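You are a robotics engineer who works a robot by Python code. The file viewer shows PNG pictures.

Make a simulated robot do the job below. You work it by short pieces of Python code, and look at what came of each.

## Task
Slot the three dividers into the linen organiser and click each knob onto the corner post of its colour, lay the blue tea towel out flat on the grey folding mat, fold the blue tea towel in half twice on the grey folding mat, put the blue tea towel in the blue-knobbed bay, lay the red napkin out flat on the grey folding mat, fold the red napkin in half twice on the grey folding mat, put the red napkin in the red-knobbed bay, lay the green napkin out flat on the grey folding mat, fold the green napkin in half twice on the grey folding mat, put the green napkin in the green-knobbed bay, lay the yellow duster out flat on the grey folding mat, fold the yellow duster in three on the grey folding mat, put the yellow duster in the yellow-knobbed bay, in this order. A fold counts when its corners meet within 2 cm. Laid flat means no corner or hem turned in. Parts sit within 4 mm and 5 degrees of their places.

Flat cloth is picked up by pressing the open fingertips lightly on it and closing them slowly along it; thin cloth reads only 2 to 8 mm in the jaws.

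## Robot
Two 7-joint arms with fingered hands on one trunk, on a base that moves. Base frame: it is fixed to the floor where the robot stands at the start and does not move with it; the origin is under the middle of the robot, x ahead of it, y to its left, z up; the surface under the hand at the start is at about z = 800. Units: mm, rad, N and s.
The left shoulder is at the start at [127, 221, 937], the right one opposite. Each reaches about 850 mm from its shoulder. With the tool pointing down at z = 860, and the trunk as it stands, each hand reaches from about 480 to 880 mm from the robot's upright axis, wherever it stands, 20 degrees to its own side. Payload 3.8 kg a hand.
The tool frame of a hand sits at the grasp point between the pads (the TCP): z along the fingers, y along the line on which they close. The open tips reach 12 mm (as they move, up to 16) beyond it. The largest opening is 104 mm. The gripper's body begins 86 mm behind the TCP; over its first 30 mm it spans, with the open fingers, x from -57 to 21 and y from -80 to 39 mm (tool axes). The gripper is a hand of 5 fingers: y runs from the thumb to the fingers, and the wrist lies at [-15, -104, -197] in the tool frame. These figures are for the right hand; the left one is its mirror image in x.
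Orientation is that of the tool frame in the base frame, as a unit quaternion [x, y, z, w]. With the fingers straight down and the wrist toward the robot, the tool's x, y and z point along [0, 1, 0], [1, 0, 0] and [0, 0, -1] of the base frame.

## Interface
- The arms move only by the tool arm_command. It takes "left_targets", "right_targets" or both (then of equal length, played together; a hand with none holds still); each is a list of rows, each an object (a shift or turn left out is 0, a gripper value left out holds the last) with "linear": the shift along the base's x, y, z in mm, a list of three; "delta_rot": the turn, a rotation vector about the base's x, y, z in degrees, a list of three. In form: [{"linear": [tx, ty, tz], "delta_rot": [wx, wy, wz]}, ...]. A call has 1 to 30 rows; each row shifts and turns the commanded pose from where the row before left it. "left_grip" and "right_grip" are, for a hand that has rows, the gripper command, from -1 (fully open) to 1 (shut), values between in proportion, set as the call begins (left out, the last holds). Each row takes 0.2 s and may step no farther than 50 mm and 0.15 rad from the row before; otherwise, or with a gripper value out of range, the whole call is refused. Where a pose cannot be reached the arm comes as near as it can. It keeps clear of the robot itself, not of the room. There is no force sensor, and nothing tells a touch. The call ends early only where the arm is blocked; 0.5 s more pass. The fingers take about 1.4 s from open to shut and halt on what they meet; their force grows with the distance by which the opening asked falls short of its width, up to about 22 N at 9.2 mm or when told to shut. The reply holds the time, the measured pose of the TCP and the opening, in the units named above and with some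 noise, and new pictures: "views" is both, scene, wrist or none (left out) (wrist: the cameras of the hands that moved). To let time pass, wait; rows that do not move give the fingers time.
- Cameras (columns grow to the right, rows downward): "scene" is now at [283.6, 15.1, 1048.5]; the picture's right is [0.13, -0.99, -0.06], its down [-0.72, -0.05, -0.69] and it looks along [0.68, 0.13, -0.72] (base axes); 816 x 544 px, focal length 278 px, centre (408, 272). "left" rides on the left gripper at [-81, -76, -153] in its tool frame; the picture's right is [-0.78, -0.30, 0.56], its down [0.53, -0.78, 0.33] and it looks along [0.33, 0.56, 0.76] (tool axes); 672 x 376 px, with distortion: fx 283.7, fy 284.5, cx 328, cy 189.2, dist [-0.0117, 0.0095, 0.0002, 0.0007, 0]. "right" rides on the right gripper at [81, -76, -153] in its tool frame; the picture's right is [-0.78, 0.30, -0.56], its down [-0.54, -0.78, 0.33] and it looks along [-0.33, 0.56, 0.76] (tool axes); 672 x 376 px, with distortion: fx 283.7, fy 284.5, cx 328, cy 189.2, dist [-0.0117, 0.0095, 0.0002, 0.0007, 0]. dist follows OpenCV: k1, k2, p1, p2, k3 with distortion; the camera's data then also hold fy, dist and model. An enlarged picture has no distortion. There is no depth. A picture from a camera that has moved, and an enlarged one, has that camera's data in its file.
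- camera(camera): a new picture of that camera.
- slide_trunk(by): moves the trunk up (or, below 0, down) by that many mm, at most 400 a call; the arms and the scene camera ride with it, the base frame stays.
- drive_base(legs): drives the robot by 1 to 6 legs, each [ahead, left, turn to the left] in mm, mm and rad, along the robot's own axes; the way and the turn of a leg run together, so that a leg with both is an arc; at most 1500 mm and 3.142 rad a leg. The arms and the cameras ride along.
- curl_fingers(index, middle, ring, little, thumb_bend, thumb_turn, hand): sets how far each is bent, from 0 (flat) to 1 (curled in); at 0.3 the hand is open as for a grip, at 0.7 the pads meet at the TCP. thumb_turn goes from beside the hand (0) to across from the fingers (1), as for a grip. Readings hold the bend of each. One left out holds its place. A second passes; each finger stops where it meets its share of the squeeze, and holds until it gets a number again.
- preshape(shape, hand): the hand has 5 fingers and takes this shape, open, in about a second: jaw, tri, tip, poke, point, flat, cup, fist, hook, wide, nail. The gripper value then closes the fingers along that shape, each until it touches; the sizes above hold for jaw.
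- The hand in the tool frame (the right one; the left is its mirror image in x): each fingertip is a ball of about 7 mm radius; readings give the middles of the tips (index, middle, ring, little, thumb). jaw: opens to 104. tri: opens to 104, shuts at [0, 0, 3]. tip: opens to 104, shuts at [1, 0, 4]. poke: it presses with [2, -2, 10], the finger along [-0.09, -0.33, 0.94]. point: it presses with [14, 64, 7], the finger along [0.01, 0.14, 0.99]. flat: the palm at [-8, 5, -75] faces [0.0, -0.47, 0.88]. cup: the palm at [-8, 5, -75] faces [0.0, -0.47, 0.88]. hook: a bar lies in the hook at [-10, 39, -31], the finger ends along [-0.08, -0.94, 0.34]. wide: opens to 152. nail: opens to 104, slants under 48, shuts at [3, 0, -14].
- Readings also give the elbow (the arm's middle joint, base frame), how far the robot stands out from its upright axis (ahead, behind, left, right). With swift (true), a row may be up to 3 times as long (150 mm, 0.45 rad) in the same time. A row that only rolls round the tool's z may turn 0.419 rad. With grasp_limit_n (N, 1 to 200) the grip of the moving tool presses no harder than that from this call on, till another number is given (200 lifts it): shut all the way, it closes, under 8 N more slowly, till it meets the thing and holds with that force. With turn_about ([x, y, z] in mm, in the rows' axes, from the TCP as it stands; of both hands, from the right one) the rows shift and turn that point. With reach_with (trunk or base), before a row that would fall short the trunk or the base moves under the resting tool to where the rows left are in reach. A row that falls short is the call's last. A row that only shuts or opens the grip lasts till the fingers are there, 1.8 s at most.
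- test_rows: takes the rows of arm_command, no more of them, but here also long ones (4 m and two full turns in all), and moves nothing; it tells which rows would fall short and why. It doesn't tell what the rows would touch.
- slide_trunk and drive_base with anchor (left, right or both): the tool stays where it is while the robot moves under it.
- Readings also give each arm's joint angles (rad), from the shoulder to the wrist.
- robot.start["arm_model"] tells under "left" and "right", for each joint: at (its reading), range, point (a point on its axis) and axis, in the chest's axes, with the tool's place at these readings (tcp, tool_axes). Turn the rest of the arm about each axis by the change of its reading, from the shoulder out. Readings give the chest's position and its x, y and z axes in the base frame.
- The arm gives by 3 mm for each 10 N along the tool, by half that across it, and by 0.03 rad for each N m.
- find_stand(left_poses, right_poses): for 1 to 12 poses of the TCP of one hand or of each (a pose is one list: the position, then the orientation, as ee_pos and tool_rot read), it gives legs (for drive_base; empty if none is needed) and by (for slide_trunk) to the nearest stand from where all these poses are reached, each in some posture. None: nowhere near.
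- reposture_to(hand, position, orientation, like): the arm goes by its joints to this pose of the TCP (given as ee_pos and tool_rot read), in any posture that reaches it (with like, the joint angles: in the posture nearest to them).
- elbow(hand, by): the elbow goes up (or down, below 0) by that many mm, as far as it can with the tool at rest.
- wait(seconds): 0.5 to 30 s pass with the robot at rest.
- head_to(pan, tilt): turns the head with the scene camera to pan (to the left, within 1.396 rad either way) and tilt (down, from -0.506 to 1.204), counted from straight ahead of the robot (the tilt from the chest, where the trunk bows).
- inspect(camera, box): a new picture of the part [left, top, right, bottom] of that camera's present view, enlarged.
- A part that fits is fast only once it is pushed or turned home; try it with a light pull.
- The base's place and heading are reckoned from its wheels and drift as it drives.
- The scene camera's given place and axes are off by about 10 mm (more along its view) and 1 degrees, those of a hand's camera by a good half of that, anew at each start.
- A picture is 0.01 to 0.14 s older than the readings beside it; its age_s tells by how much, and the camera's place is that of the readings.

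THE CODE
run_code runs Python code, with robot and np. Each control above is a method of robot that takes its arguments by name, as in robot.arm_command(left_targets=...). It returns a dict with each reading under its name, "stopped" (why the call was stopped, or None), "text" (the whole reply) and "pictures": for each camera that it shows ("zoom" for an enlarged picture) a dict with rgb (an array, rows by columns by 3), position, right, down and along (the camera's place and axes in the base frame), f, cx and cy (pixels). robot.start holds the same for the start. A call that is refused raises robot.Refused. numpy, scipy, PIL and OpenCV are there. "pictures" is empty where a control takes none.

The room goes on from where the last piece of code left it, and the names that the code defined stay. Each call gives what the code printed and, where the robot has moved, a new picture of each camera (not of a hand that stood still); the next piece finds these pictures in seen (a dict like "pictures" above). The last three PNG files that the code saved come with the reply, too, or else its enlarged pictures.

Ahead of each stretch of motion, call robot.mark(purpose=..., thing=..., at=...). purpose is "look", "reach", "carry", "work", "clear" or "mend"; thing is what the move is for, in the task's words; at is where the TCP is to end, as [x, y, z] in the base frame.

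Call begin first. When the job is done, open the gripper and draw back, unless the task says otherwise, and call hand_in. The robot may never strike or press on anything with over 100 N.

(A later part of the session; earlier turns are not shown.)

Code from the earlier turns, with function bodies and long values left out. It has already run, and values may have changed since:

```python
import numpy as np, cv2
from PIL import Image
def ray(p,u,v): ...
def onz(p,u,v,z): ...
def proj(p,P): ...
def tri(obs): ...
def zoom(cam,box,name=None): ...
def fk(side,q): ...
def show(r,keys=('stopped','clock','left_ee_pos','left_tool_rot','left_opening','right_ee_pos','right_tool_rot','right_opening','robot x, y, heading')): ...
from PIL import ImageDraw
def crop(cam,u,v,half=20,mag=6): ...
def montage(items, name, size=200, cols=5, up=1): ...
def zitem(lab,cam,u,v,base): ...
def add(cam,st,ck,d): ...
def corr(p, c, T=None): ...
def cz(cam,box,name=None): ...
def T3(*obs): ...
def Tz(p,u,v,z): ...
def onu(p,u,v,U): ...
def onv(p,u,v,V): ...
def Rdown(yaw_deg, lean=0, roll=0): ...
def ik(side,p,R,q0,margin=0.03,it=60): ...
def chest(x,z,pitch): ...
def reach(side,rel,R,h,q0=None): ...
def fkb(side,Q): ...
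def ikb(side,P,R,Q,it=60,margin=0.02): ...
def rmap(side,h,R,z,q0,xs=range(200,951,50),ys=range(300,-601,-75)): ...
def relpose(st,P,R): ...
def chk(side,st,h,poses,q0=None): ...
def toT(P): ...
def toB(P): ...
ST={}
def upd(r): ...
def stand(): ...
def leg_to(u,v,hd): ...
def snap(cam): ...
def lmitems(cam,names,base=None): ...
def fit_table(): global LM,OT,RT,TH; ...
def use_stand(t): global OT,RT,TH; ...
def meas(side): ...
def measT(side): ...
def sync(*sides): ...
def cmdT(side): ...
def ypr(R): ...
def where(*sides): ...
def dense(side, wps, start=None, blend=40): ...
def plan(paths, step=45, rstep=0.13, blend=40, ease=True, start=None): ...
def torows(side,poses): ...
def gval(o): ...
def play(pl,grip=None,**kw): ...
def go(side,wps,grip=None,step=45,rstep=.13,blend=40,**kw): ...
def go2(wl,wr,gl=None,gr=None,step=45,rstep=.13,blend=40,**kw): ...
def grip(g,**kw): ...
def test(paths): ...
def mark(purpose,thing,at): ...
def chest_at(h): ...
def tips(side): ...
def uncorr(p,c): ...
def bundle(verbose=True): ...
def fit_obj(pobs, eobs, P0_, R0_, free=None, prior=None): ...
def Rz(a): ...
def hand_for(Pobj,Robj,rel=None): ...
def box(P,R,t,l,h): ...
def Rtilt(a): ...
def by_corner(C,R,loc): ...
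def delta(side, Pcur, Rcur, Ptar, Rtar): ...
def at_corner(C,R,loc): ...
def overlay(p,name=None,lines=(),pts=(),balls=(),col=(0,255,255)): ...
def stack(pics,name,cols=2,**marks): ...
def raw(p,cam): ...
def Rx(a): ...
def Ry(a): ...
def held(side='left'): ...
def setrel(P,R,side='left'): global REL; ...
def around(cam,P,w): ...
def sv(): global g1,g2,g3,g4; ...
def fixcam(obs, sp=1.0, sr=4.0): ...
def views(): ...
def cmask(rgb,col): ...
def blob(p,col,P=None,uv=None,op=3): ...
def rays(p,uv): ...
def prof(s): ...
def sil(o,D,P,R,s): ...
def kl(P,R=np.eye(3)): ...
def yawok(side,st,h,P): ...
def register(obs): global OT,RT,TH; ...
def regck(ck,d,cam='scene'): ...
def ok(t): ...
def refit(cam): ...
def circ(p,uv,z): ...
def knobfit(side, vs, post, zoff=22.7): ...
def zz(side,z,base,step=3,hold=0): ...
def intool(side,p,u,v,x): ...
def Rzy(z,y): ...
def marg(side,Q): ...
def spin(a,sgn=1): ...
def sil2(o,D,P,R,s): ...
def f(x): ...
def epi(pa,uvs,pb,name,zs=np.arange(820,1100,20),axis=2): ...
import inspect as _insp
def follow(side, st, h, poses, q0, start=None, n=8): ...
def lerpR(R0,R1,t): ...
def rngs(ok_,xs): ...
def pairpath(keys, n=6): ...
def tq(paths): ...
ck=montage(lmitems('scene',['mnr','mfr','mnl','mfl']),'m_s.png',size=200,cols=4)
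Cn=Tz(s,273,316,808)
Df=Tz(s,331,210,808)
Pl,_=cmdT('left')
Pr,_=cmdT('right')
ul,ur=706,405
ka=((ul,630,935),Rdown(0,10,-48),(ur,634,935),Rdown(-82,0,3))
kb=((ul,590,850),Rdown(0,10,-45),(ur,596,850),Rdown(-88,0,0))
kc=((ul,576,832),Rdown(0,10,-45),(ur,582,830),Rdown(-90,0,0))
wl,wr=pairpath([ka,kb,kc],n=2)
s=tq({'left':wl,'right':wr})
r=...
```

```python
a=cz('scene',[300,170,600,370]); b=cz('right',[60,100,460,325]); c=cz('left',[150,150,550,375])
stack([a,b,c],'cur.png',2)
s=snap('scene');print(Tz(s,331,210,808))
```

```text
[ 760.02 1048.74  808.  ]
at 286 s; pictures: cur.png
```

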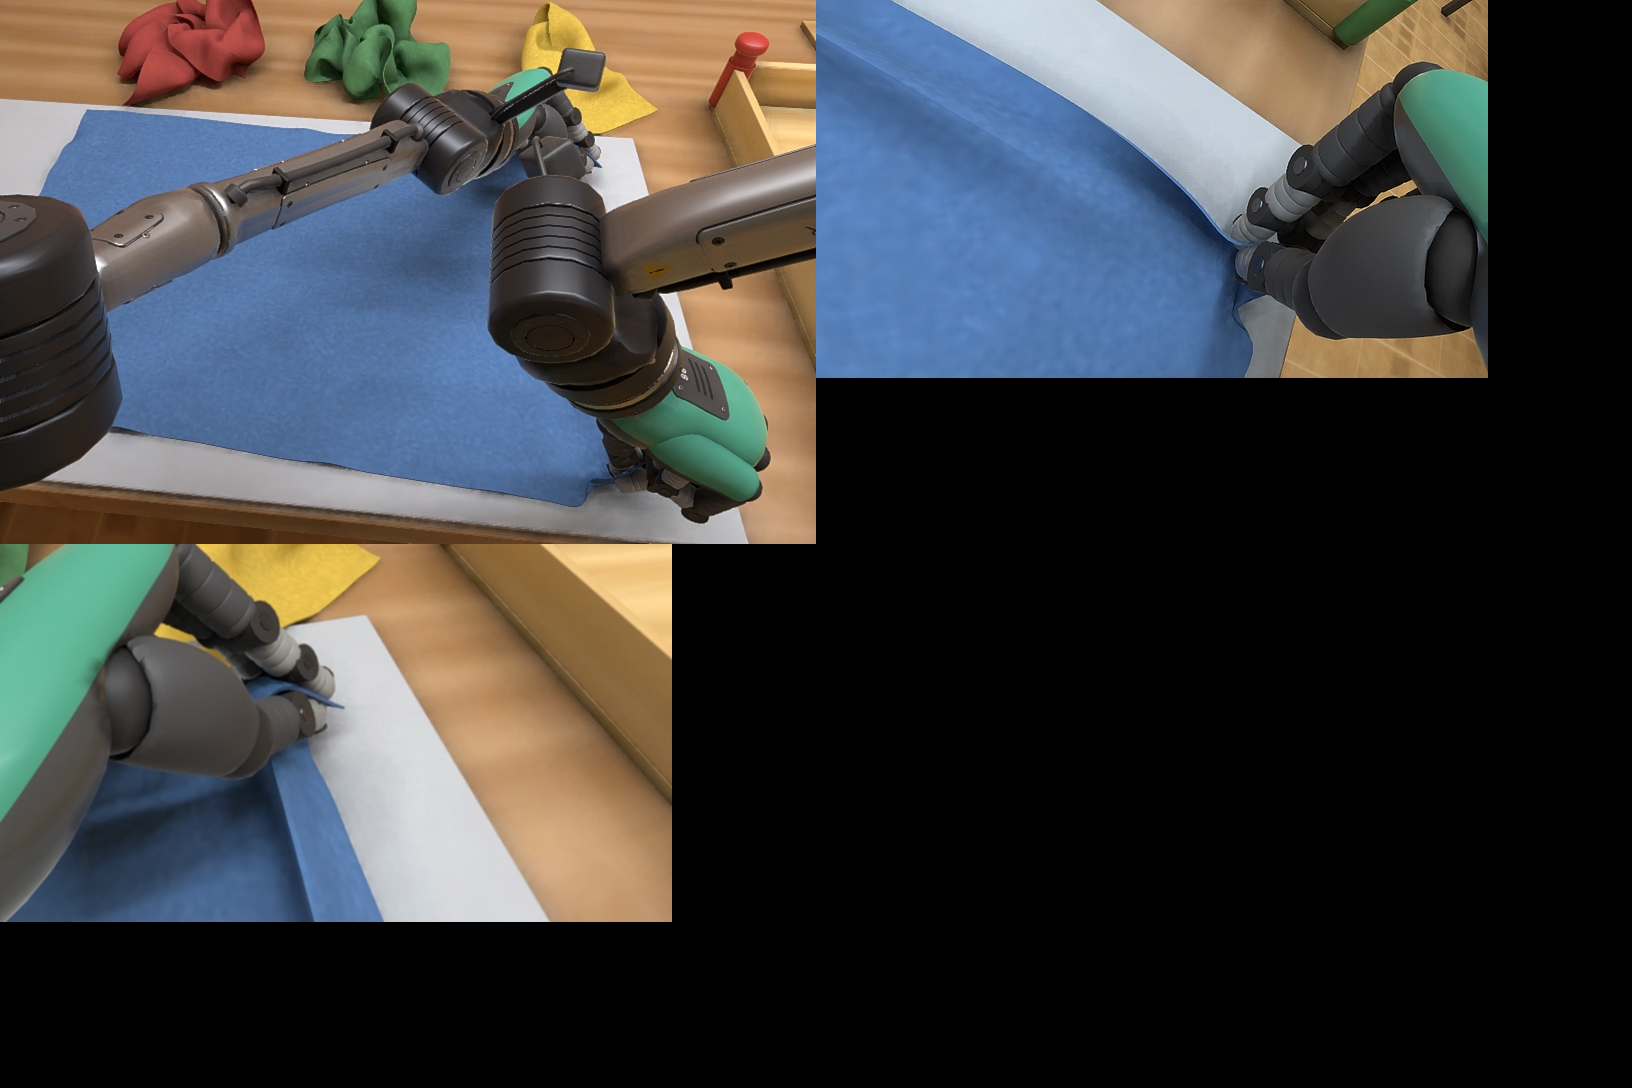

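```python
kd=((708,556,828),Rdown(0,10,-45),(404,561,826),Rdown(-90,-10,0))
wl,wr=pairpath([kd],n=1)
s=tq({'left':wl+[((718,556,840),wl[-1][1]),((700,600,930),wl[-1][1])],'right':wr+[((404,548,836),wr[-1][1]),((420,540,930),wr[-1][1])]});print(s)
if 'every' in s:
    r=go2(wl,wr,step=10,rstep=.07)
    mark('clear','blue tea towel',(420,540,930))
    r=go2([((718,555,832),None)],[((404,548,830),None)],gl=40,gr=40,step=3.5)
    where('left','right')
    a=cz('scene',[300,170,600,370]); b=cz('right',[60,100,460,325]); c=cz('left',[150,150,550,375])
    stack([a,b,c],'cur.png',2)
```

```text
left hand would fall short: row 2 (row 2: the arm is stretched; short by 12.0 mm and 0.0 rad; another posture of the arm reaches the last pose; with reach_with the robot
at 286 s; pictures: scene
```

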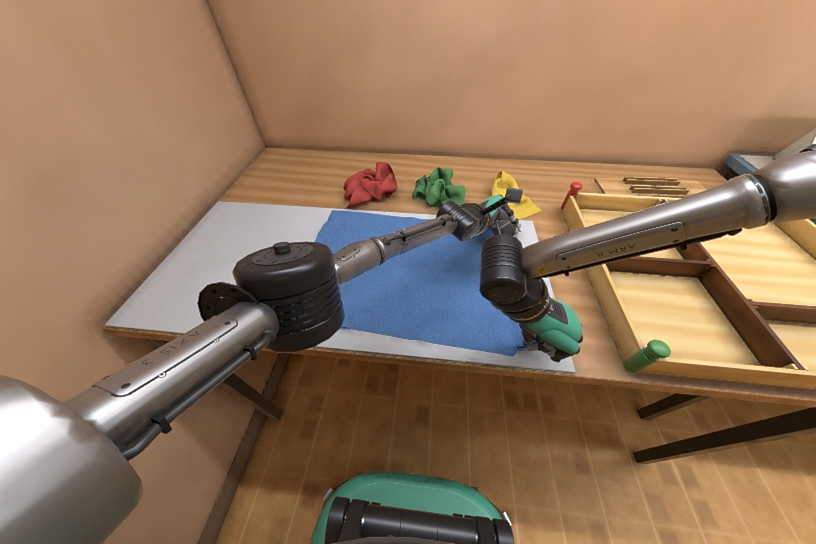

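```python
for RL in (Rdown(6,13,-46),Rdown(10,15,-47),Rdown(15,15,-48)):
    kd=((708,556,828),RL,(404,561,826),Rdown(-90,-10,0))
    wl,wr=pairpath([kd],n=1)
    s=tq({'left':wl+[((718,555,832),RL),((700,600,930),RL)],'right':wr+[((404,548,830),wr[-1][1]),((420,540,930),wr[-1][1])]});print(s)
    if 'every' in s: break
if 'every' in s:
    mark('work','blue tea towel',kd[2])
    r=go2(wl,wr,step=10,rstep=.07)
    mark('clear','blue tea towel',(420,540,930))
    r=go2([((718,555,832),None)],[((404,548,830),None)],gl=40,gr=40,step=3.5)
    where('left','right')
    a=cz('scene',[300,170,600,370]); b=cz('right',[60,100,460,325]); c=cz('left',[150,150,550,375])
    stack([a,b,c],'cur.png',2)
```

```text
every row is in reach
left T [716.8 553.6 833.3] ypr [  6.2  12.9 -46. ] cmd [718. 555. 832.] open 41.0 elbow [ 313.  866. 1039.] q [1.29, -0.291, -1.449, 0.36, 0.52, -0.164, 1.585]
right T [404.7 547.  829.2] ypr [-89.9 -10.   -0.2] cmd [404. 548. 830.] open 40.7 elbow [ 280.  342. 1191.] q [1.995, 0.798, -2.201, 2.138, -1.756, 1.564, -0.251]
at 289 s; pictures: scene, right, left, cur.png
```

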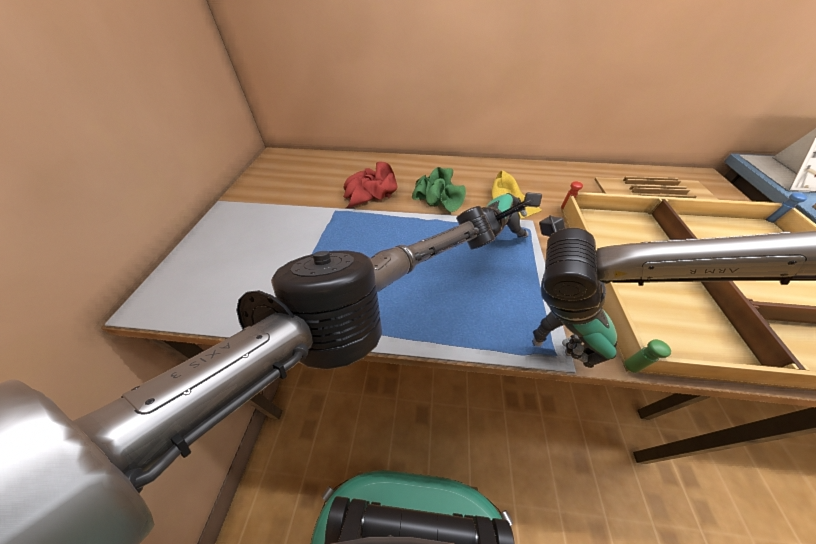

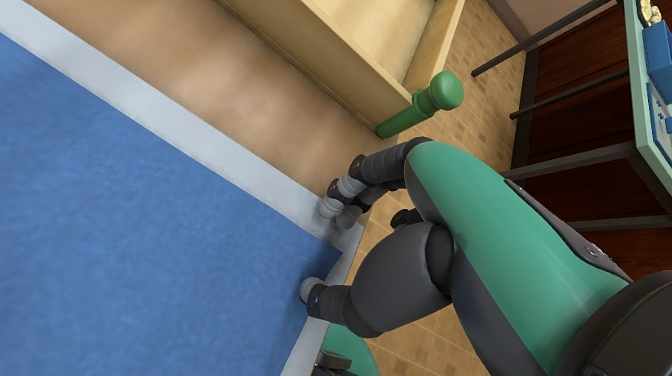

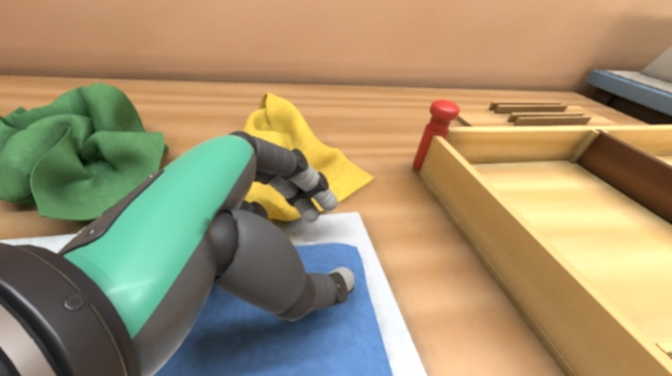

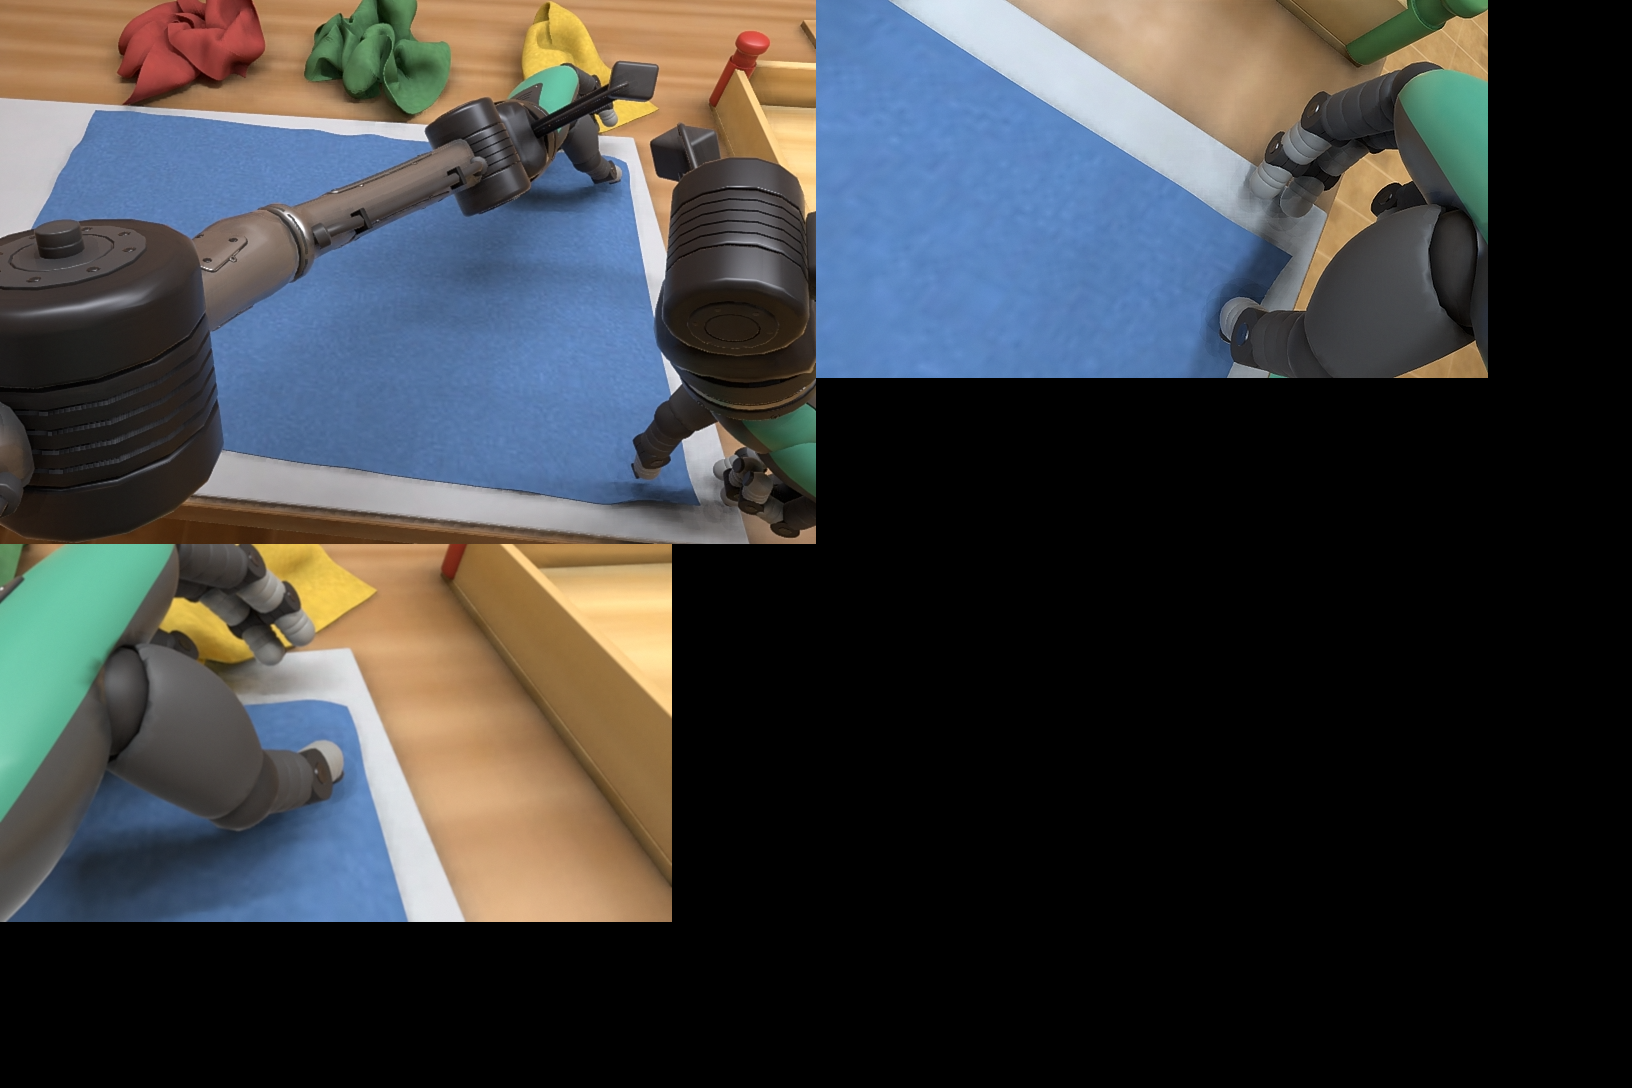

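```python
zc=807.8
A_=Tz(a,628,162,zc);B_=Tz(a,699,505,zc);D_=Tz(a,97,111,zc);print(A_,B_,D_,np.linalg.norm(A_-B_),np.linalg.norm(A_-D_))
RL=Rdown(-3);RR=Rdown(-3)
wl=[((710,565,880),cmdT('left')[1]),((690,800,930),Rdown(0,5,-22)),((712,1018,890),RL)]
wr=[((404,545,885),cmdT('right')[1]),((500,520,930),Rdown(-55)),((688,556,890),RR)]
s=tq({'left':wl+[((722,1018,815),RL)],'right':wr+[((692,556,815),RR)]});print(s)
if 'every' in s:
    mark('reach','blue tea towel',(722,1018,816))
    r=go2(wl,wr,gl=40,gr=40)
    where('left','right');print(ST['stands out'])
```

```text
[730.74 523.36 807.8 ] [395.62 537.4  807.8 ] [ 756.66 1034.81  807.8 ] 335.4120032574189 512.1125596301464
every row is in reach
left T [ 711.4 1015.4  890.6] ypr [-2.9 -0.1  0.3] cmd [ 712. 1018.  890.] open 41.0 elbow [ 299. 1146. 1123.] q [1.634, 0.721, -1.613, 1.159, 1.25, -0.874, 0.511]
right T [688.7 556.1 890.8] ypr [-2.8 -0.   0.2] cmd [688. 556. 890.] open 40.8 elbow [ 312.  387. 1189.] q [1.944, 0.616, -2.105, 1.34, -1.841, 0.784, -2.155]
[764.0, 363.0, 456.0, 448.0]
at 293 s; pictures: scene, right, left
```

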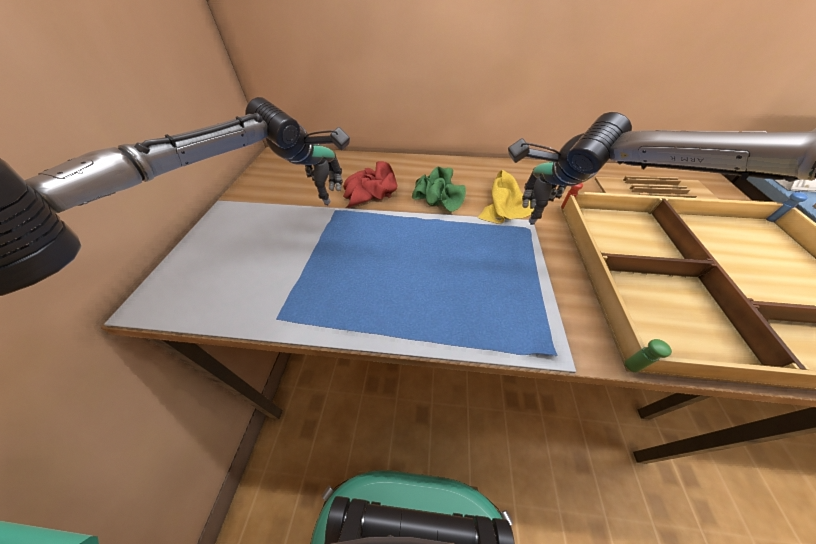

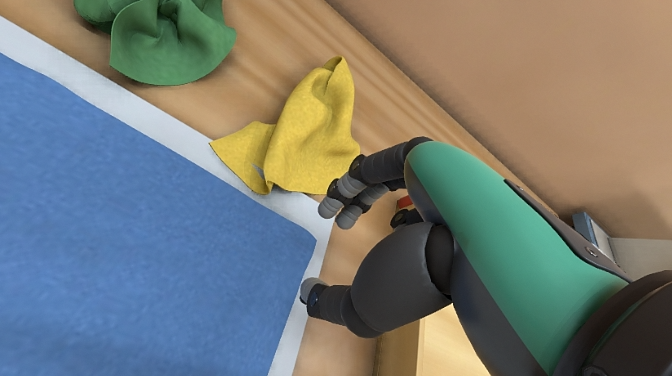

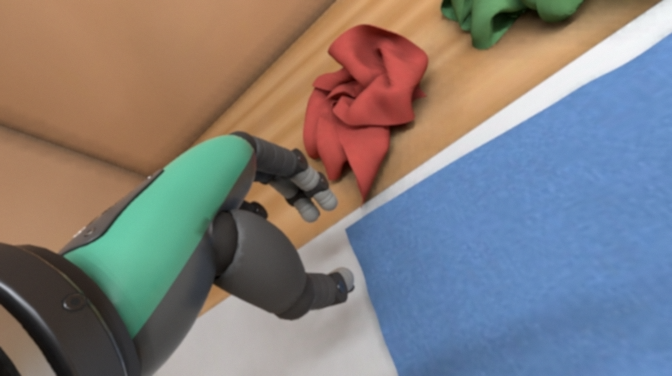

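```python
import cv2
def ortho(cam,ur,vr,z=807.8,sc=1.5,name=None,pic=None,grid=50):
    # top-down picture: up = +u, left = +v ; pixel (x,y) -> u=ur[1]-y/sc, v=vr[1]-x/sc
    if pic is None:
        b=snap(cam);W,H=(816,544) if cam=='scene' else (672,376)
        q=proj(b,toB(np.array([[u,v,z] for u in ur for v in vr],float)));lo=q.min(0)-2;hi=q.max(0)+2
        w=min(W,max(hi[0]-lo[0],(hi[1]-lo[1])*W/H));h=w*H/W;c=(lo+hi)/2
        l=min(max(c[0]-w/2,0),W-w);t=min(max(c[1]-h/2,0),H-h);pic=cz(cam,[l,t,l+w,t+h])
    U=ur[1]-np.arange(int((ur[1]-ur[0])*sc))/sc;V=vr[1]-np.arange(int((vr[1]-vr[0])*sc))/sc
    UU,VV=np.meshgrid(U,V,indexing='ij');P=np.stack([UU,VV,np.full_like(UU,z)],-1).reshape(-1,3)
    q=proj(pic,toB(P)).reshape(len(U),len(V),2).astype(np.float32)
    im=cv2.remap(np.ascontiguousarray(pic['rgb']),q[...,0]-.5,q[...,1]-.5,cv2.INTER_CUBIC)
    raw=im.copy();im=Image.fromarray(im);d=ImageDraw.Draw(im)
    if grid:
        for u in range(int(np.ceil(ur[0]/grid))*grid,int(ur[1])+1,grid):
            y=(ur[1]-u)*sc;d.text((2,y-5),str(u),fill=(255,0,255))
            for v in range(int(np.ceil(vr[0]/grid))*grid,int(vr[1])+1,grid):
                x=(vr[1]-v)*sc;d.line([x-2,y,x+2,y],fill=(255,0,255));d.line([x,y-2,x,y+2],fill=(255,0,255))
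        for v in range(int(np.ceil(vr[0]/grid))*grid,int(vr[1])+1,grid): d.text(((vr[1]-v)*sc-10,2),str(v),fill=(255,0,255))
    if name: im.save(name)
    return im,raw,(lambda x,y:np.array([ur[1]-y/sc,vr[1]-x/sc,z]))
def tile(ims,name,cols=2):
    w=max(i.width for i in ims);h=max(i.height for i in ims);rows=(len(ims)+cols-1)//cols
    im=Image.new('RGB',(w*cols,h*rows))
    for i,a in enumerate(ims): im.paste(a,((i%cols)*w,(i//cols)*h))
    im.save(name)
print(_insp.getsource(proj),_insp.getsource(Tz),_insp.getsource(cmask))
im,raw,f=ortho('scene',(350,800),(480,1100),name='o.png',sc=2)
tile([ortho('scene',(c[0]-50,c[0]+50),(c[1]-50,c[1]+50),sc=4,grid=20)[0] for c in (D_,A_,(420,1053),B_)],'cur.png',4)
```

```text
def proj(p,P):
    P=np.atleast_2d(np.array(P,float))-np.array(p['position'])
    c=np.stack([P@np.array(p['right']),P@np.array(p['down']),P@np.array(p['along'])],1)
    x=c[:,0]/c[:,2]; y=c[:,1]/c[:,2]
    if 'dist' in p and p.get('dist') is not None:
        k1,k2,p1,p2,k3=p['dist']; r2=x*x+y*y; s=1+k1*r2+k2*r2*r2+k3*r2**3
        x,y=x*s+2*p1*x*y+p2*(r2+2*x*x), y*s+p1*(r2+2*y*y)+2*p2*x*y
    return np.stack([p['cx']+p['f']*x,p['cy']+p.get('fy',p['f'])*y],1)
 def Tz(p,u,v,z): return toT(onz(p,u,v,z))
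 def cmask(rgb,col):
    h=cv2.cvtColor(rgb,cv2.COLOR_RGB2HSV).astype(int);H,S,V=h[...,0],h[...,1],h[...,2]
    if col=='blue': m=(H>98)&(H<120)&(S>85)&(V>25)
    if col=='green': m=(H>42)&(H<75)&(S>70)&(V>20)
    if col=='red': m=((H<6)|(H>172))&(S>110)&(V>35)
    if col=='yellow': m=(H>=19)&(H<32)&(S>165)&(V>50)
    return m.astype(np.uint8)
at 293 s; pictures: o.png, cur.png
```

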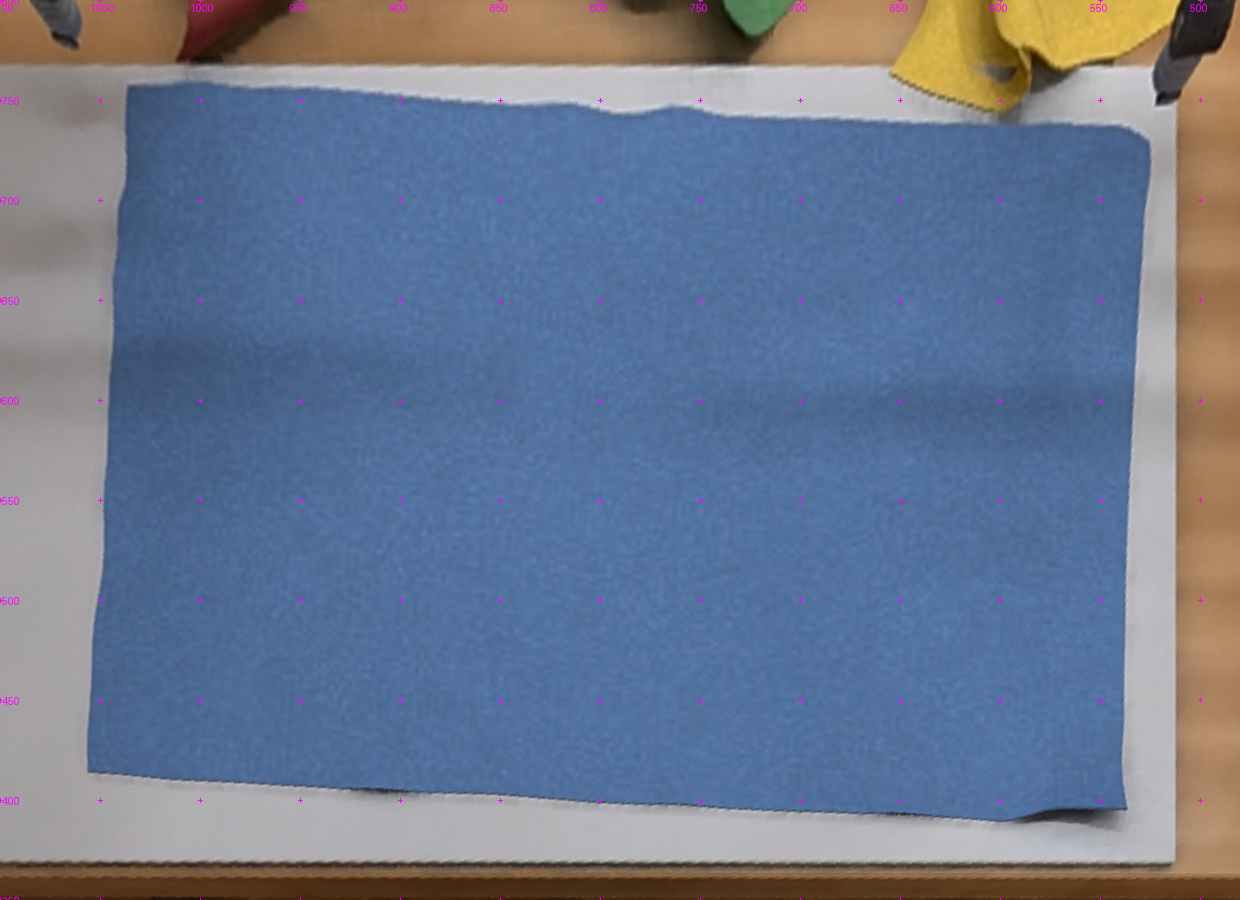

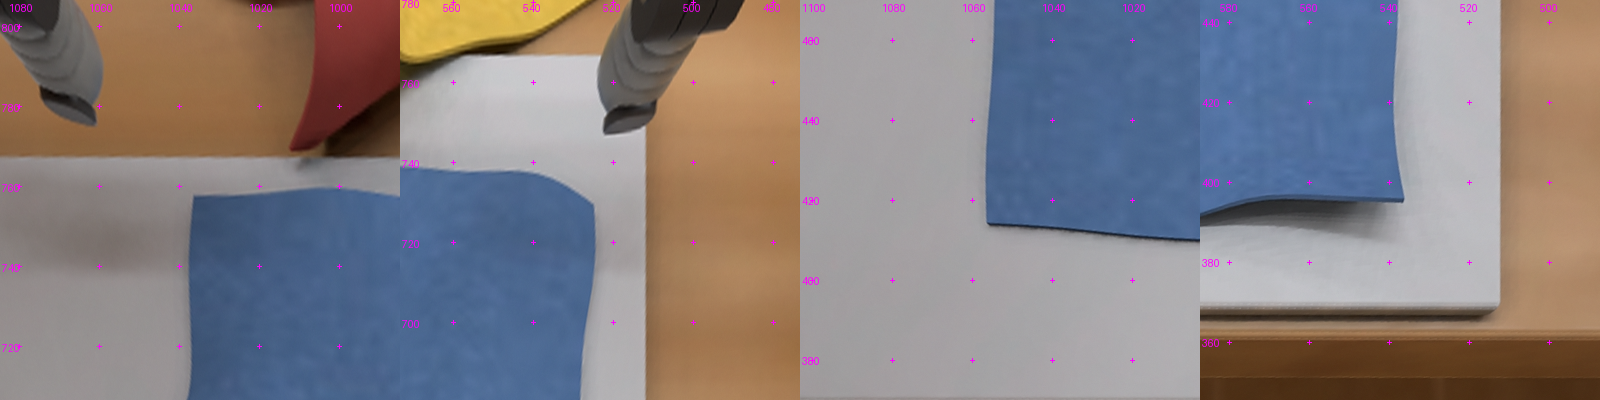

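```python
print(T3((a,699,505),(b,476,256)), T3((a,628,162),(c,348,163)))
print(ST['left_fingertips'],ST['right_fingertips'])
ck=montage(lmitems('scene',['mnr','mfr','mnl','mfl']),'m_s.png',size=200,cols=4)
```

```text
(array([387.92, 544.7 , 823.52]), [0.6, 0.6]) (array([722.95, 527.75, 814.28]), [0.9, 0.9])
[[-9.1, 26.9, 4.4], [8.1, 27.2, 3.8], [24.8, -7.6, -54.6], [35.7, -8.3, -61.7], [-0.2, -28.2, 2.8]] [[7.8, 27.3, 4.3], [-7.5, 27.0, 4.5], [-24.2, -7.7, -55.9], [-36.0, -8.1, -61.4], [-0.2, -27.4, 2.6]]
at 293 s; pictures: m_s.png
```

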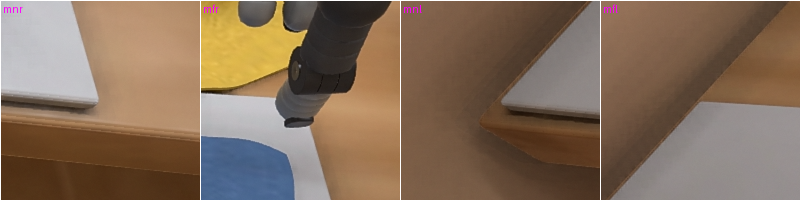

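```python
regck(ck,dict(mnr=(98,101),mnl=(502,101),mfl=(697,100)))
RL=Rdown(-2.5,1.5);RR=Rdown(-2.5,1.5)
PL=np.array([721,1017,816.]);PR=np.array([698,549,816.])
r=go2([(PL+[0,0,22],RL)],[(PR+[0,0,22],RR)],step=25)
where('left','right')
r=go2([(PL,RL)],[(PR,RR)],step=8)
where('left','right');print(ST['left_fingertips'],ST['right_fingertips'])
def hz(w=220): return [around('left',cmdT('left')[0],w),around('right',cmdT('right')[0],w)]
stack(hz()+[around('scene',PL,90),around('scene',PR,90)],'cur.png',2)
```

```text
shift [0.56 0.3  0.65] res [ 0.3 -0.5 -1.2 -0.3  1.   0.3] stand [ 14.98 755.17   0.07]
left T [ 718.3 1015.1  839.6] ypr [-2.5  1.3  0.3] cmd [ 721. 1017.  838.] open 41.0 elbow [ 304. 1133. 1103.] q [1.559, 0.675, -1.653, 1.084, 1.204, -0.754, 0.548]
right T [697.4 550.1 838.8] ypr [-2.3  1.2  0.3] cmd [698. 549. 838.] open 40.8 elbow [ 319.  395. 1162.] q [1.834, 0.581, -2.124, 1.248, -1.915, 0.674, -2.122]
left T [ 719.2 1016.7  818.7] ypr [-2.5  1.3  0.3] cmd [ 721. 1017.  816.] open 41.2 elbow [ 305. 1132. 1096.] q [1.518, 0.649, -1.649, 1.037, 1.197, -0.719, 0.538]
right T [697.8 548.8 818.5] ypr [-2.3  1.2  0.3] cmd [698. 549. 816.] open 40.9 elbow [ 323.  400. 1150.] q [1.792, 0.564, -2.128, 1.215, -1.936, 0.642, -2.107]
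[[-9.1, 26.9, 4.4], [8.1, 27.2, 3.8], [24.8, -7.6, -54.6], [35.7, -8.3, -61.7], [-0.2, -28.2, 2.8]] [[7.8, 27.3, 4.3], [-7.5, 27.0, 4.5], [-24.2, -7.7, -55.9], [-36.0, -8.1, -61.4], [-1.1, -28.3, 2.7]]
at 296 s; pictures: scene, right, left, cur.png
```

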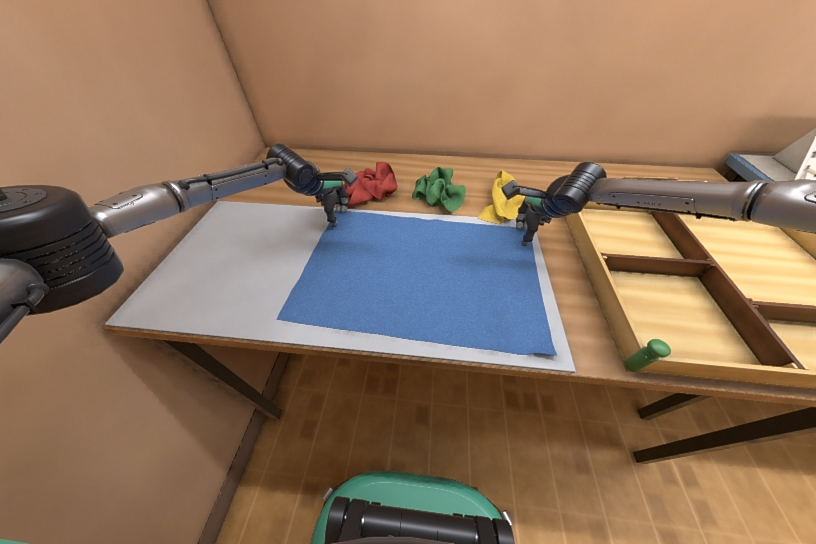

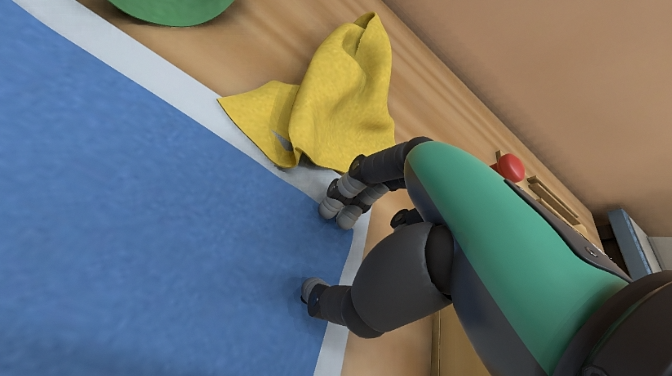

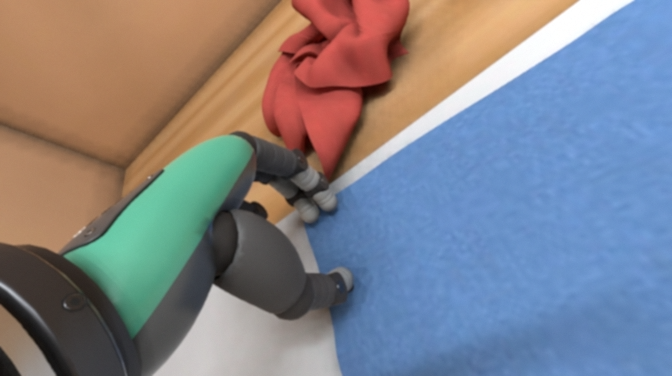

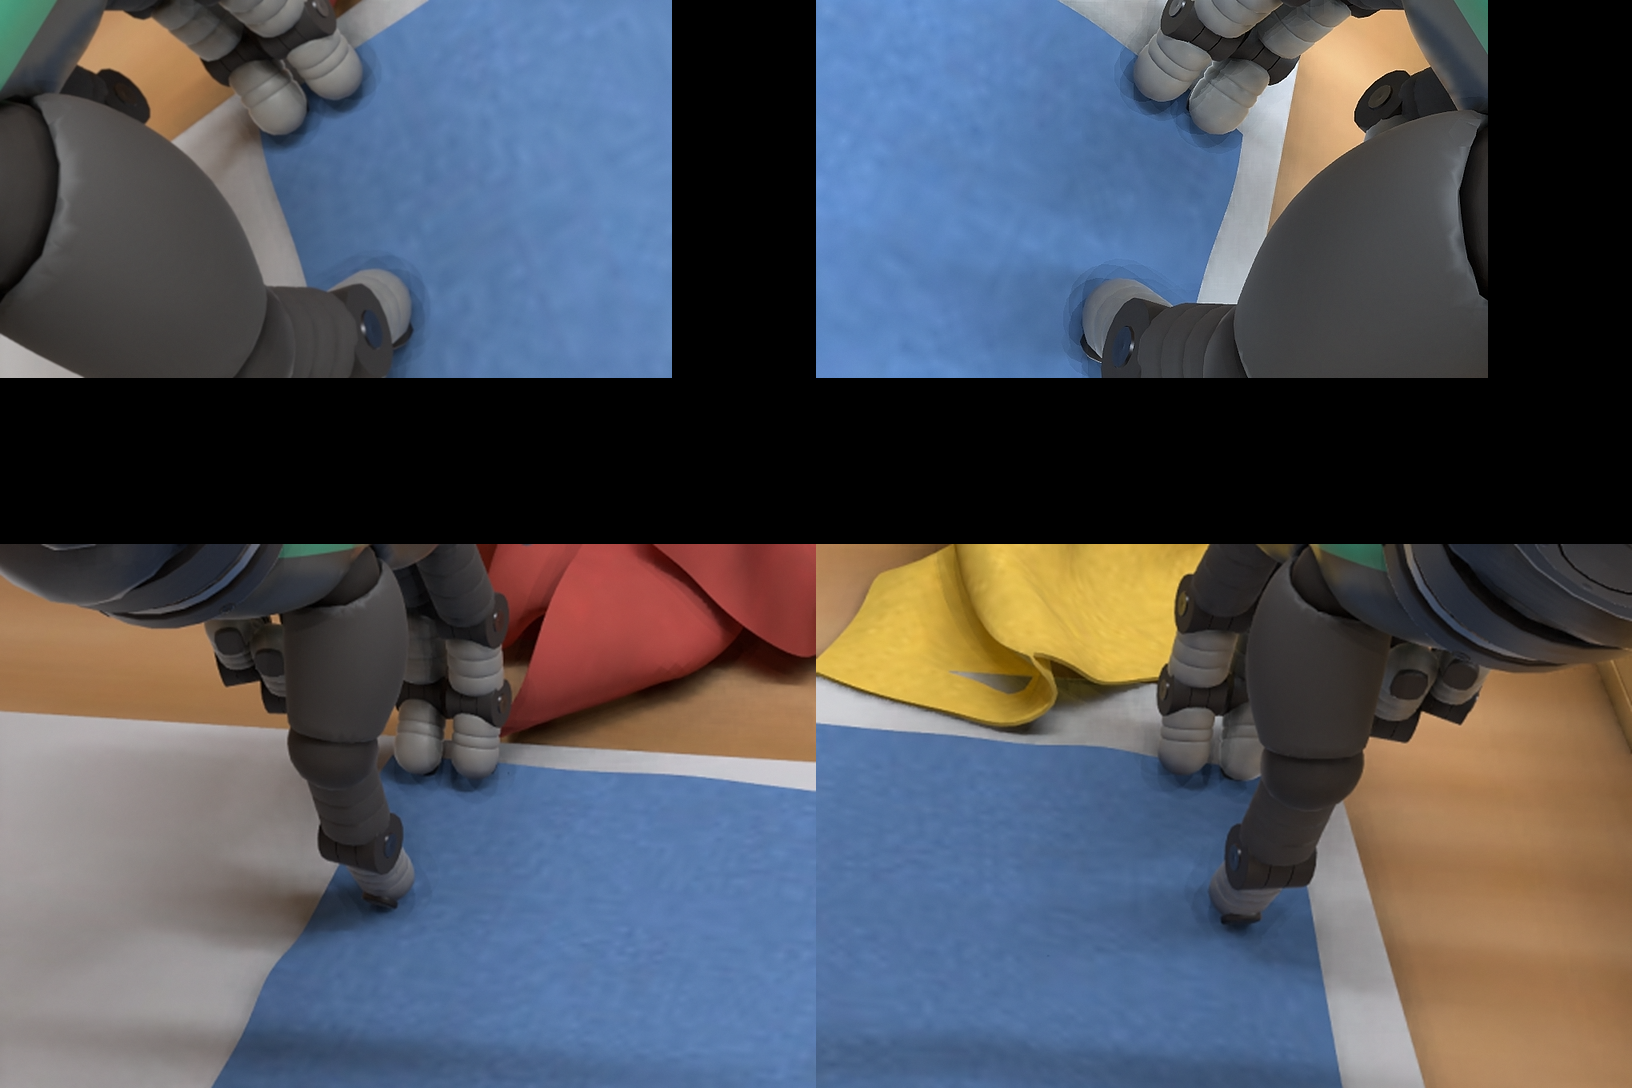

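```python
mark('work','blue tea towel',PL)
r=grip({'left':0,'right':0},grasp_limit_n=7)
where('left','right');print(ST['clock'],ST['left_fingertips'],ST['right_fingertips'])
stack(hz()+[around('scene',PL,90),around('scene',PR,90)],'cur.png',2)
```

```text
left T [ 718.9 1014.5  819.6] ypr [-2.5  1.3  0.3] cmd [ 721. 1017.  816.] open 28.9 elbow [ 305. 1132. 1096.] q [1.52, 0.651, -1.649, 1.04, 1.197, -0.721, 0.539]
right T [697.3 549.2 818.6] ypr [-2.4  1.2  0.4] cmd [698. 549. 816.] open 29.2 elbow [ 322.  401. 1149.] q [1.792, 0.564, -2.128, 1.216, -1.936, 0.644, -2.107]
296.4 [[-8.6, 20.1, 4.8], [8.6, 18.2, 3.9], [24.8, -7.6, -54.6], [35.7, -8.3, -61.7], [-1.0, -23.4, 3.1]] [[7.6, 20.2, 3.3], [-8.0, 18.6, 4.1], [-24.2, -7.7, -55.9], [-36.0, -8.1, -61.4], [-0.9, -24.9, 3.5]]
at 298 s; pictures: scene, right, left, cur.png
```

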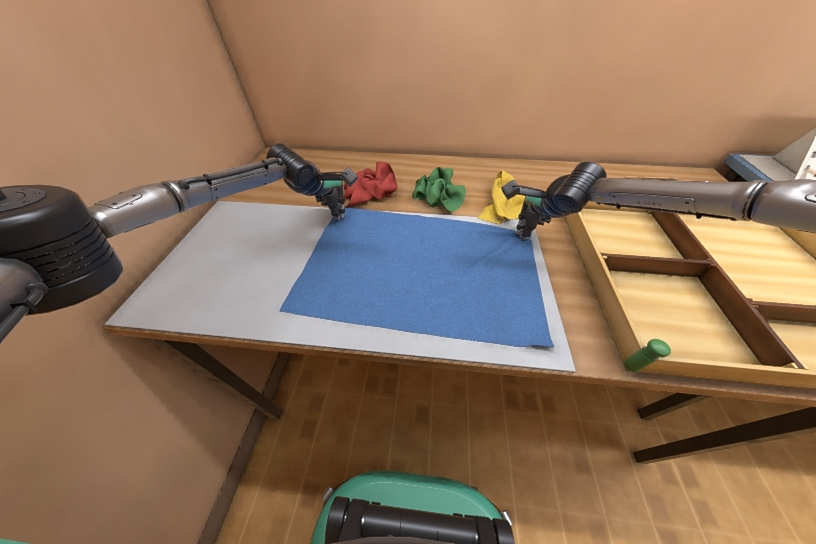

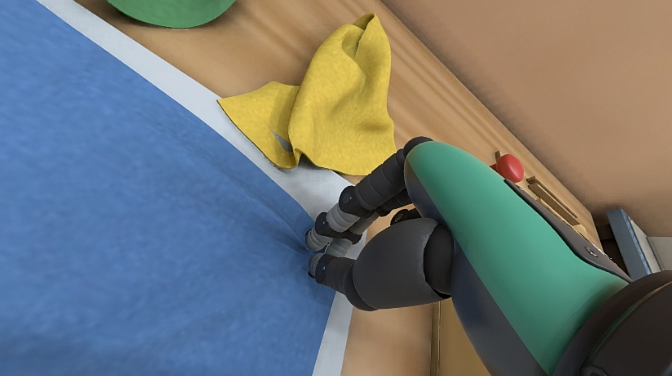

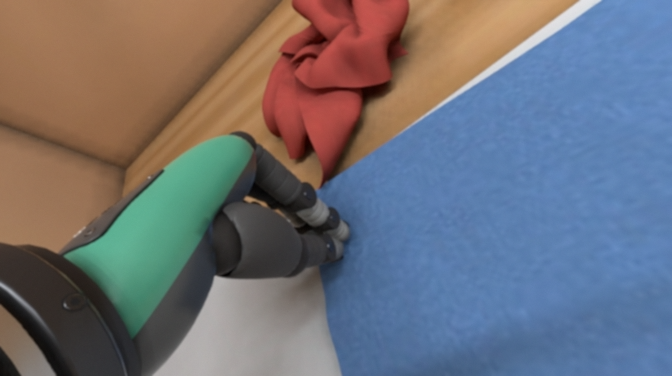

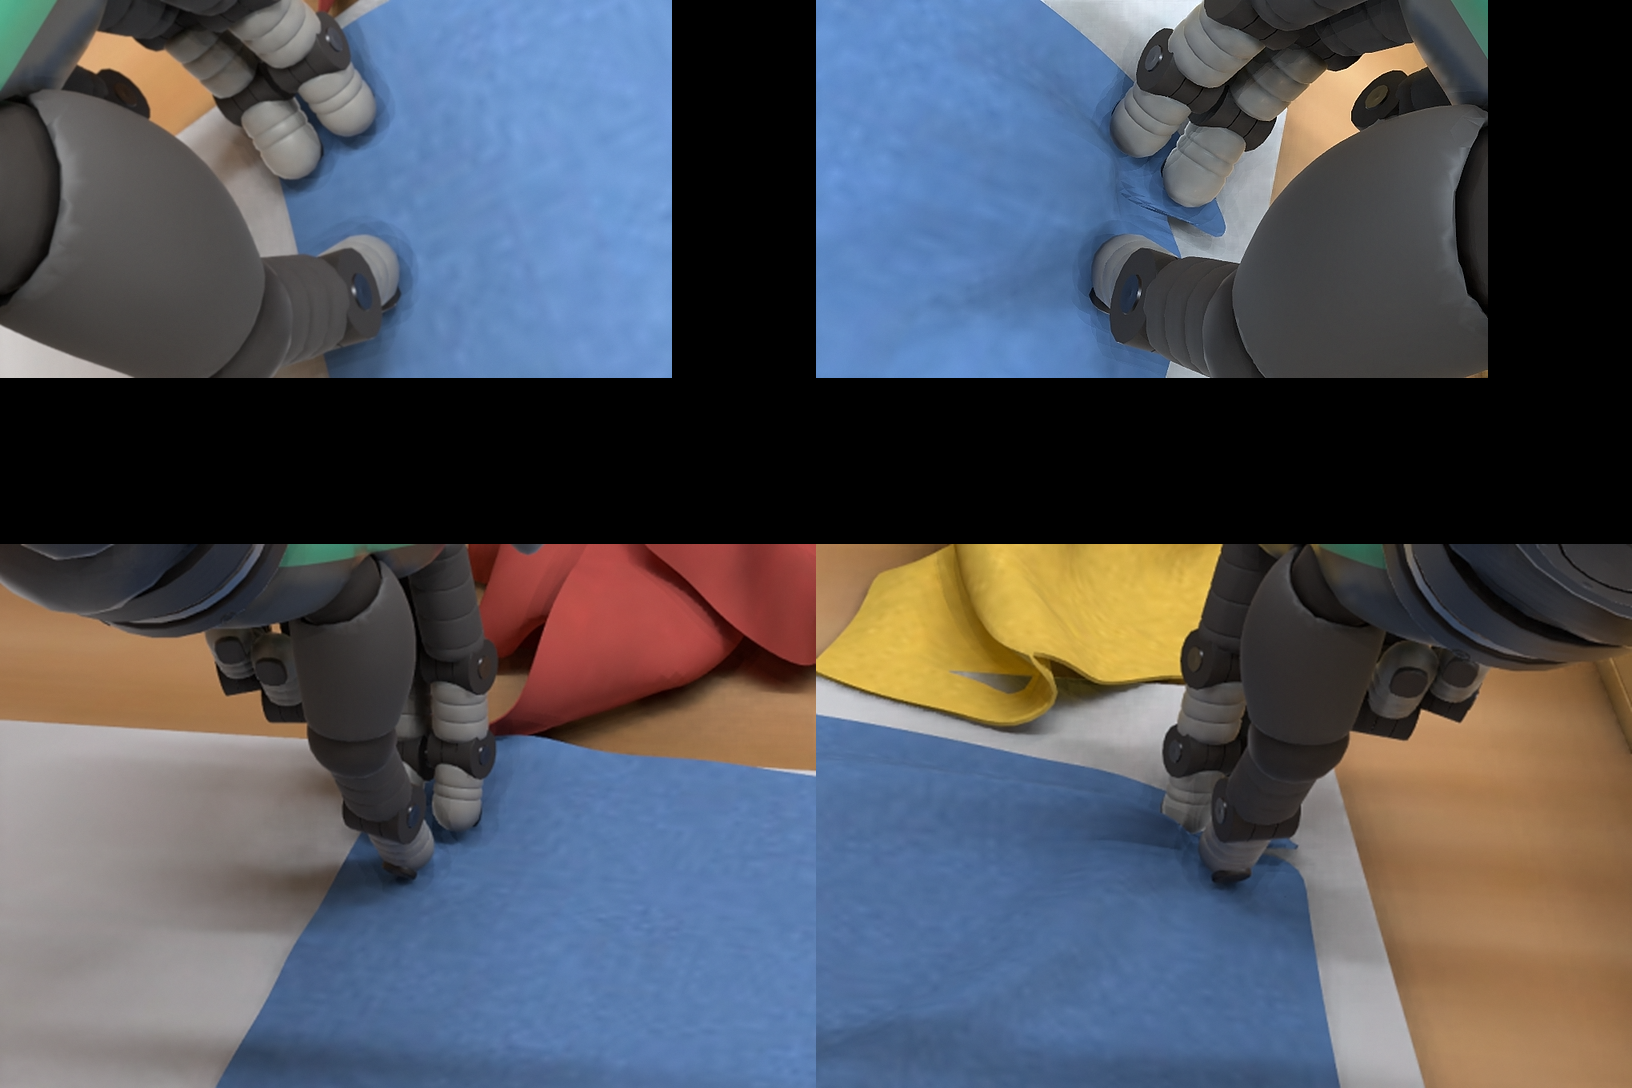

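```python
upd(robot.wait(seconds=0.5))
where('left','right');print(ST['clock'],ST['left_fingertips'],ST['right_fingertips'])
stack(hz()+[around('scene',PL,90),around('scene',PR,90)],'cur.png',2)
im,raw,f=ortho('scene',(350,800),(480,1100),name='o.png',sc=1.5)
```

```text
left T [ 719.4 1014.5  819.6] ypr [-2.6  1.3  0.3] cmd [ 721. 1017.  816.] open 0.3 elbow [ 305. 1132. 1096.] q [1.52, 0.651, -1.649, 1.042, 1.194, -0.717, 0.543]
right T [698.2 549.2 818.9] ypr [-2.4  1.4  0.4] cmd [698. 549. 816.] open 0.0 elbow [ 325.  398. 1149.] q [1.792, 0.565, -2.129, 1.218, -1.943, 0.642, -2.1]
298.4 [[-8.5, -0.7, 3.8], [8.2, -0.2, 4.3], [25.5, -7.7, -59.3], [36.0, -8.2, -65.3], [0.8, -4.8, 4.2]] [[7.9, 4.4, 3.8], [-7.3, -1.9, 3.0], [-25.0, -7.5, -59.7], [-36.8, -7.4, -65.9], [0.1, -8.0, 2.6]]
at 298 s; pictures: scene, cur.png, o.png
```

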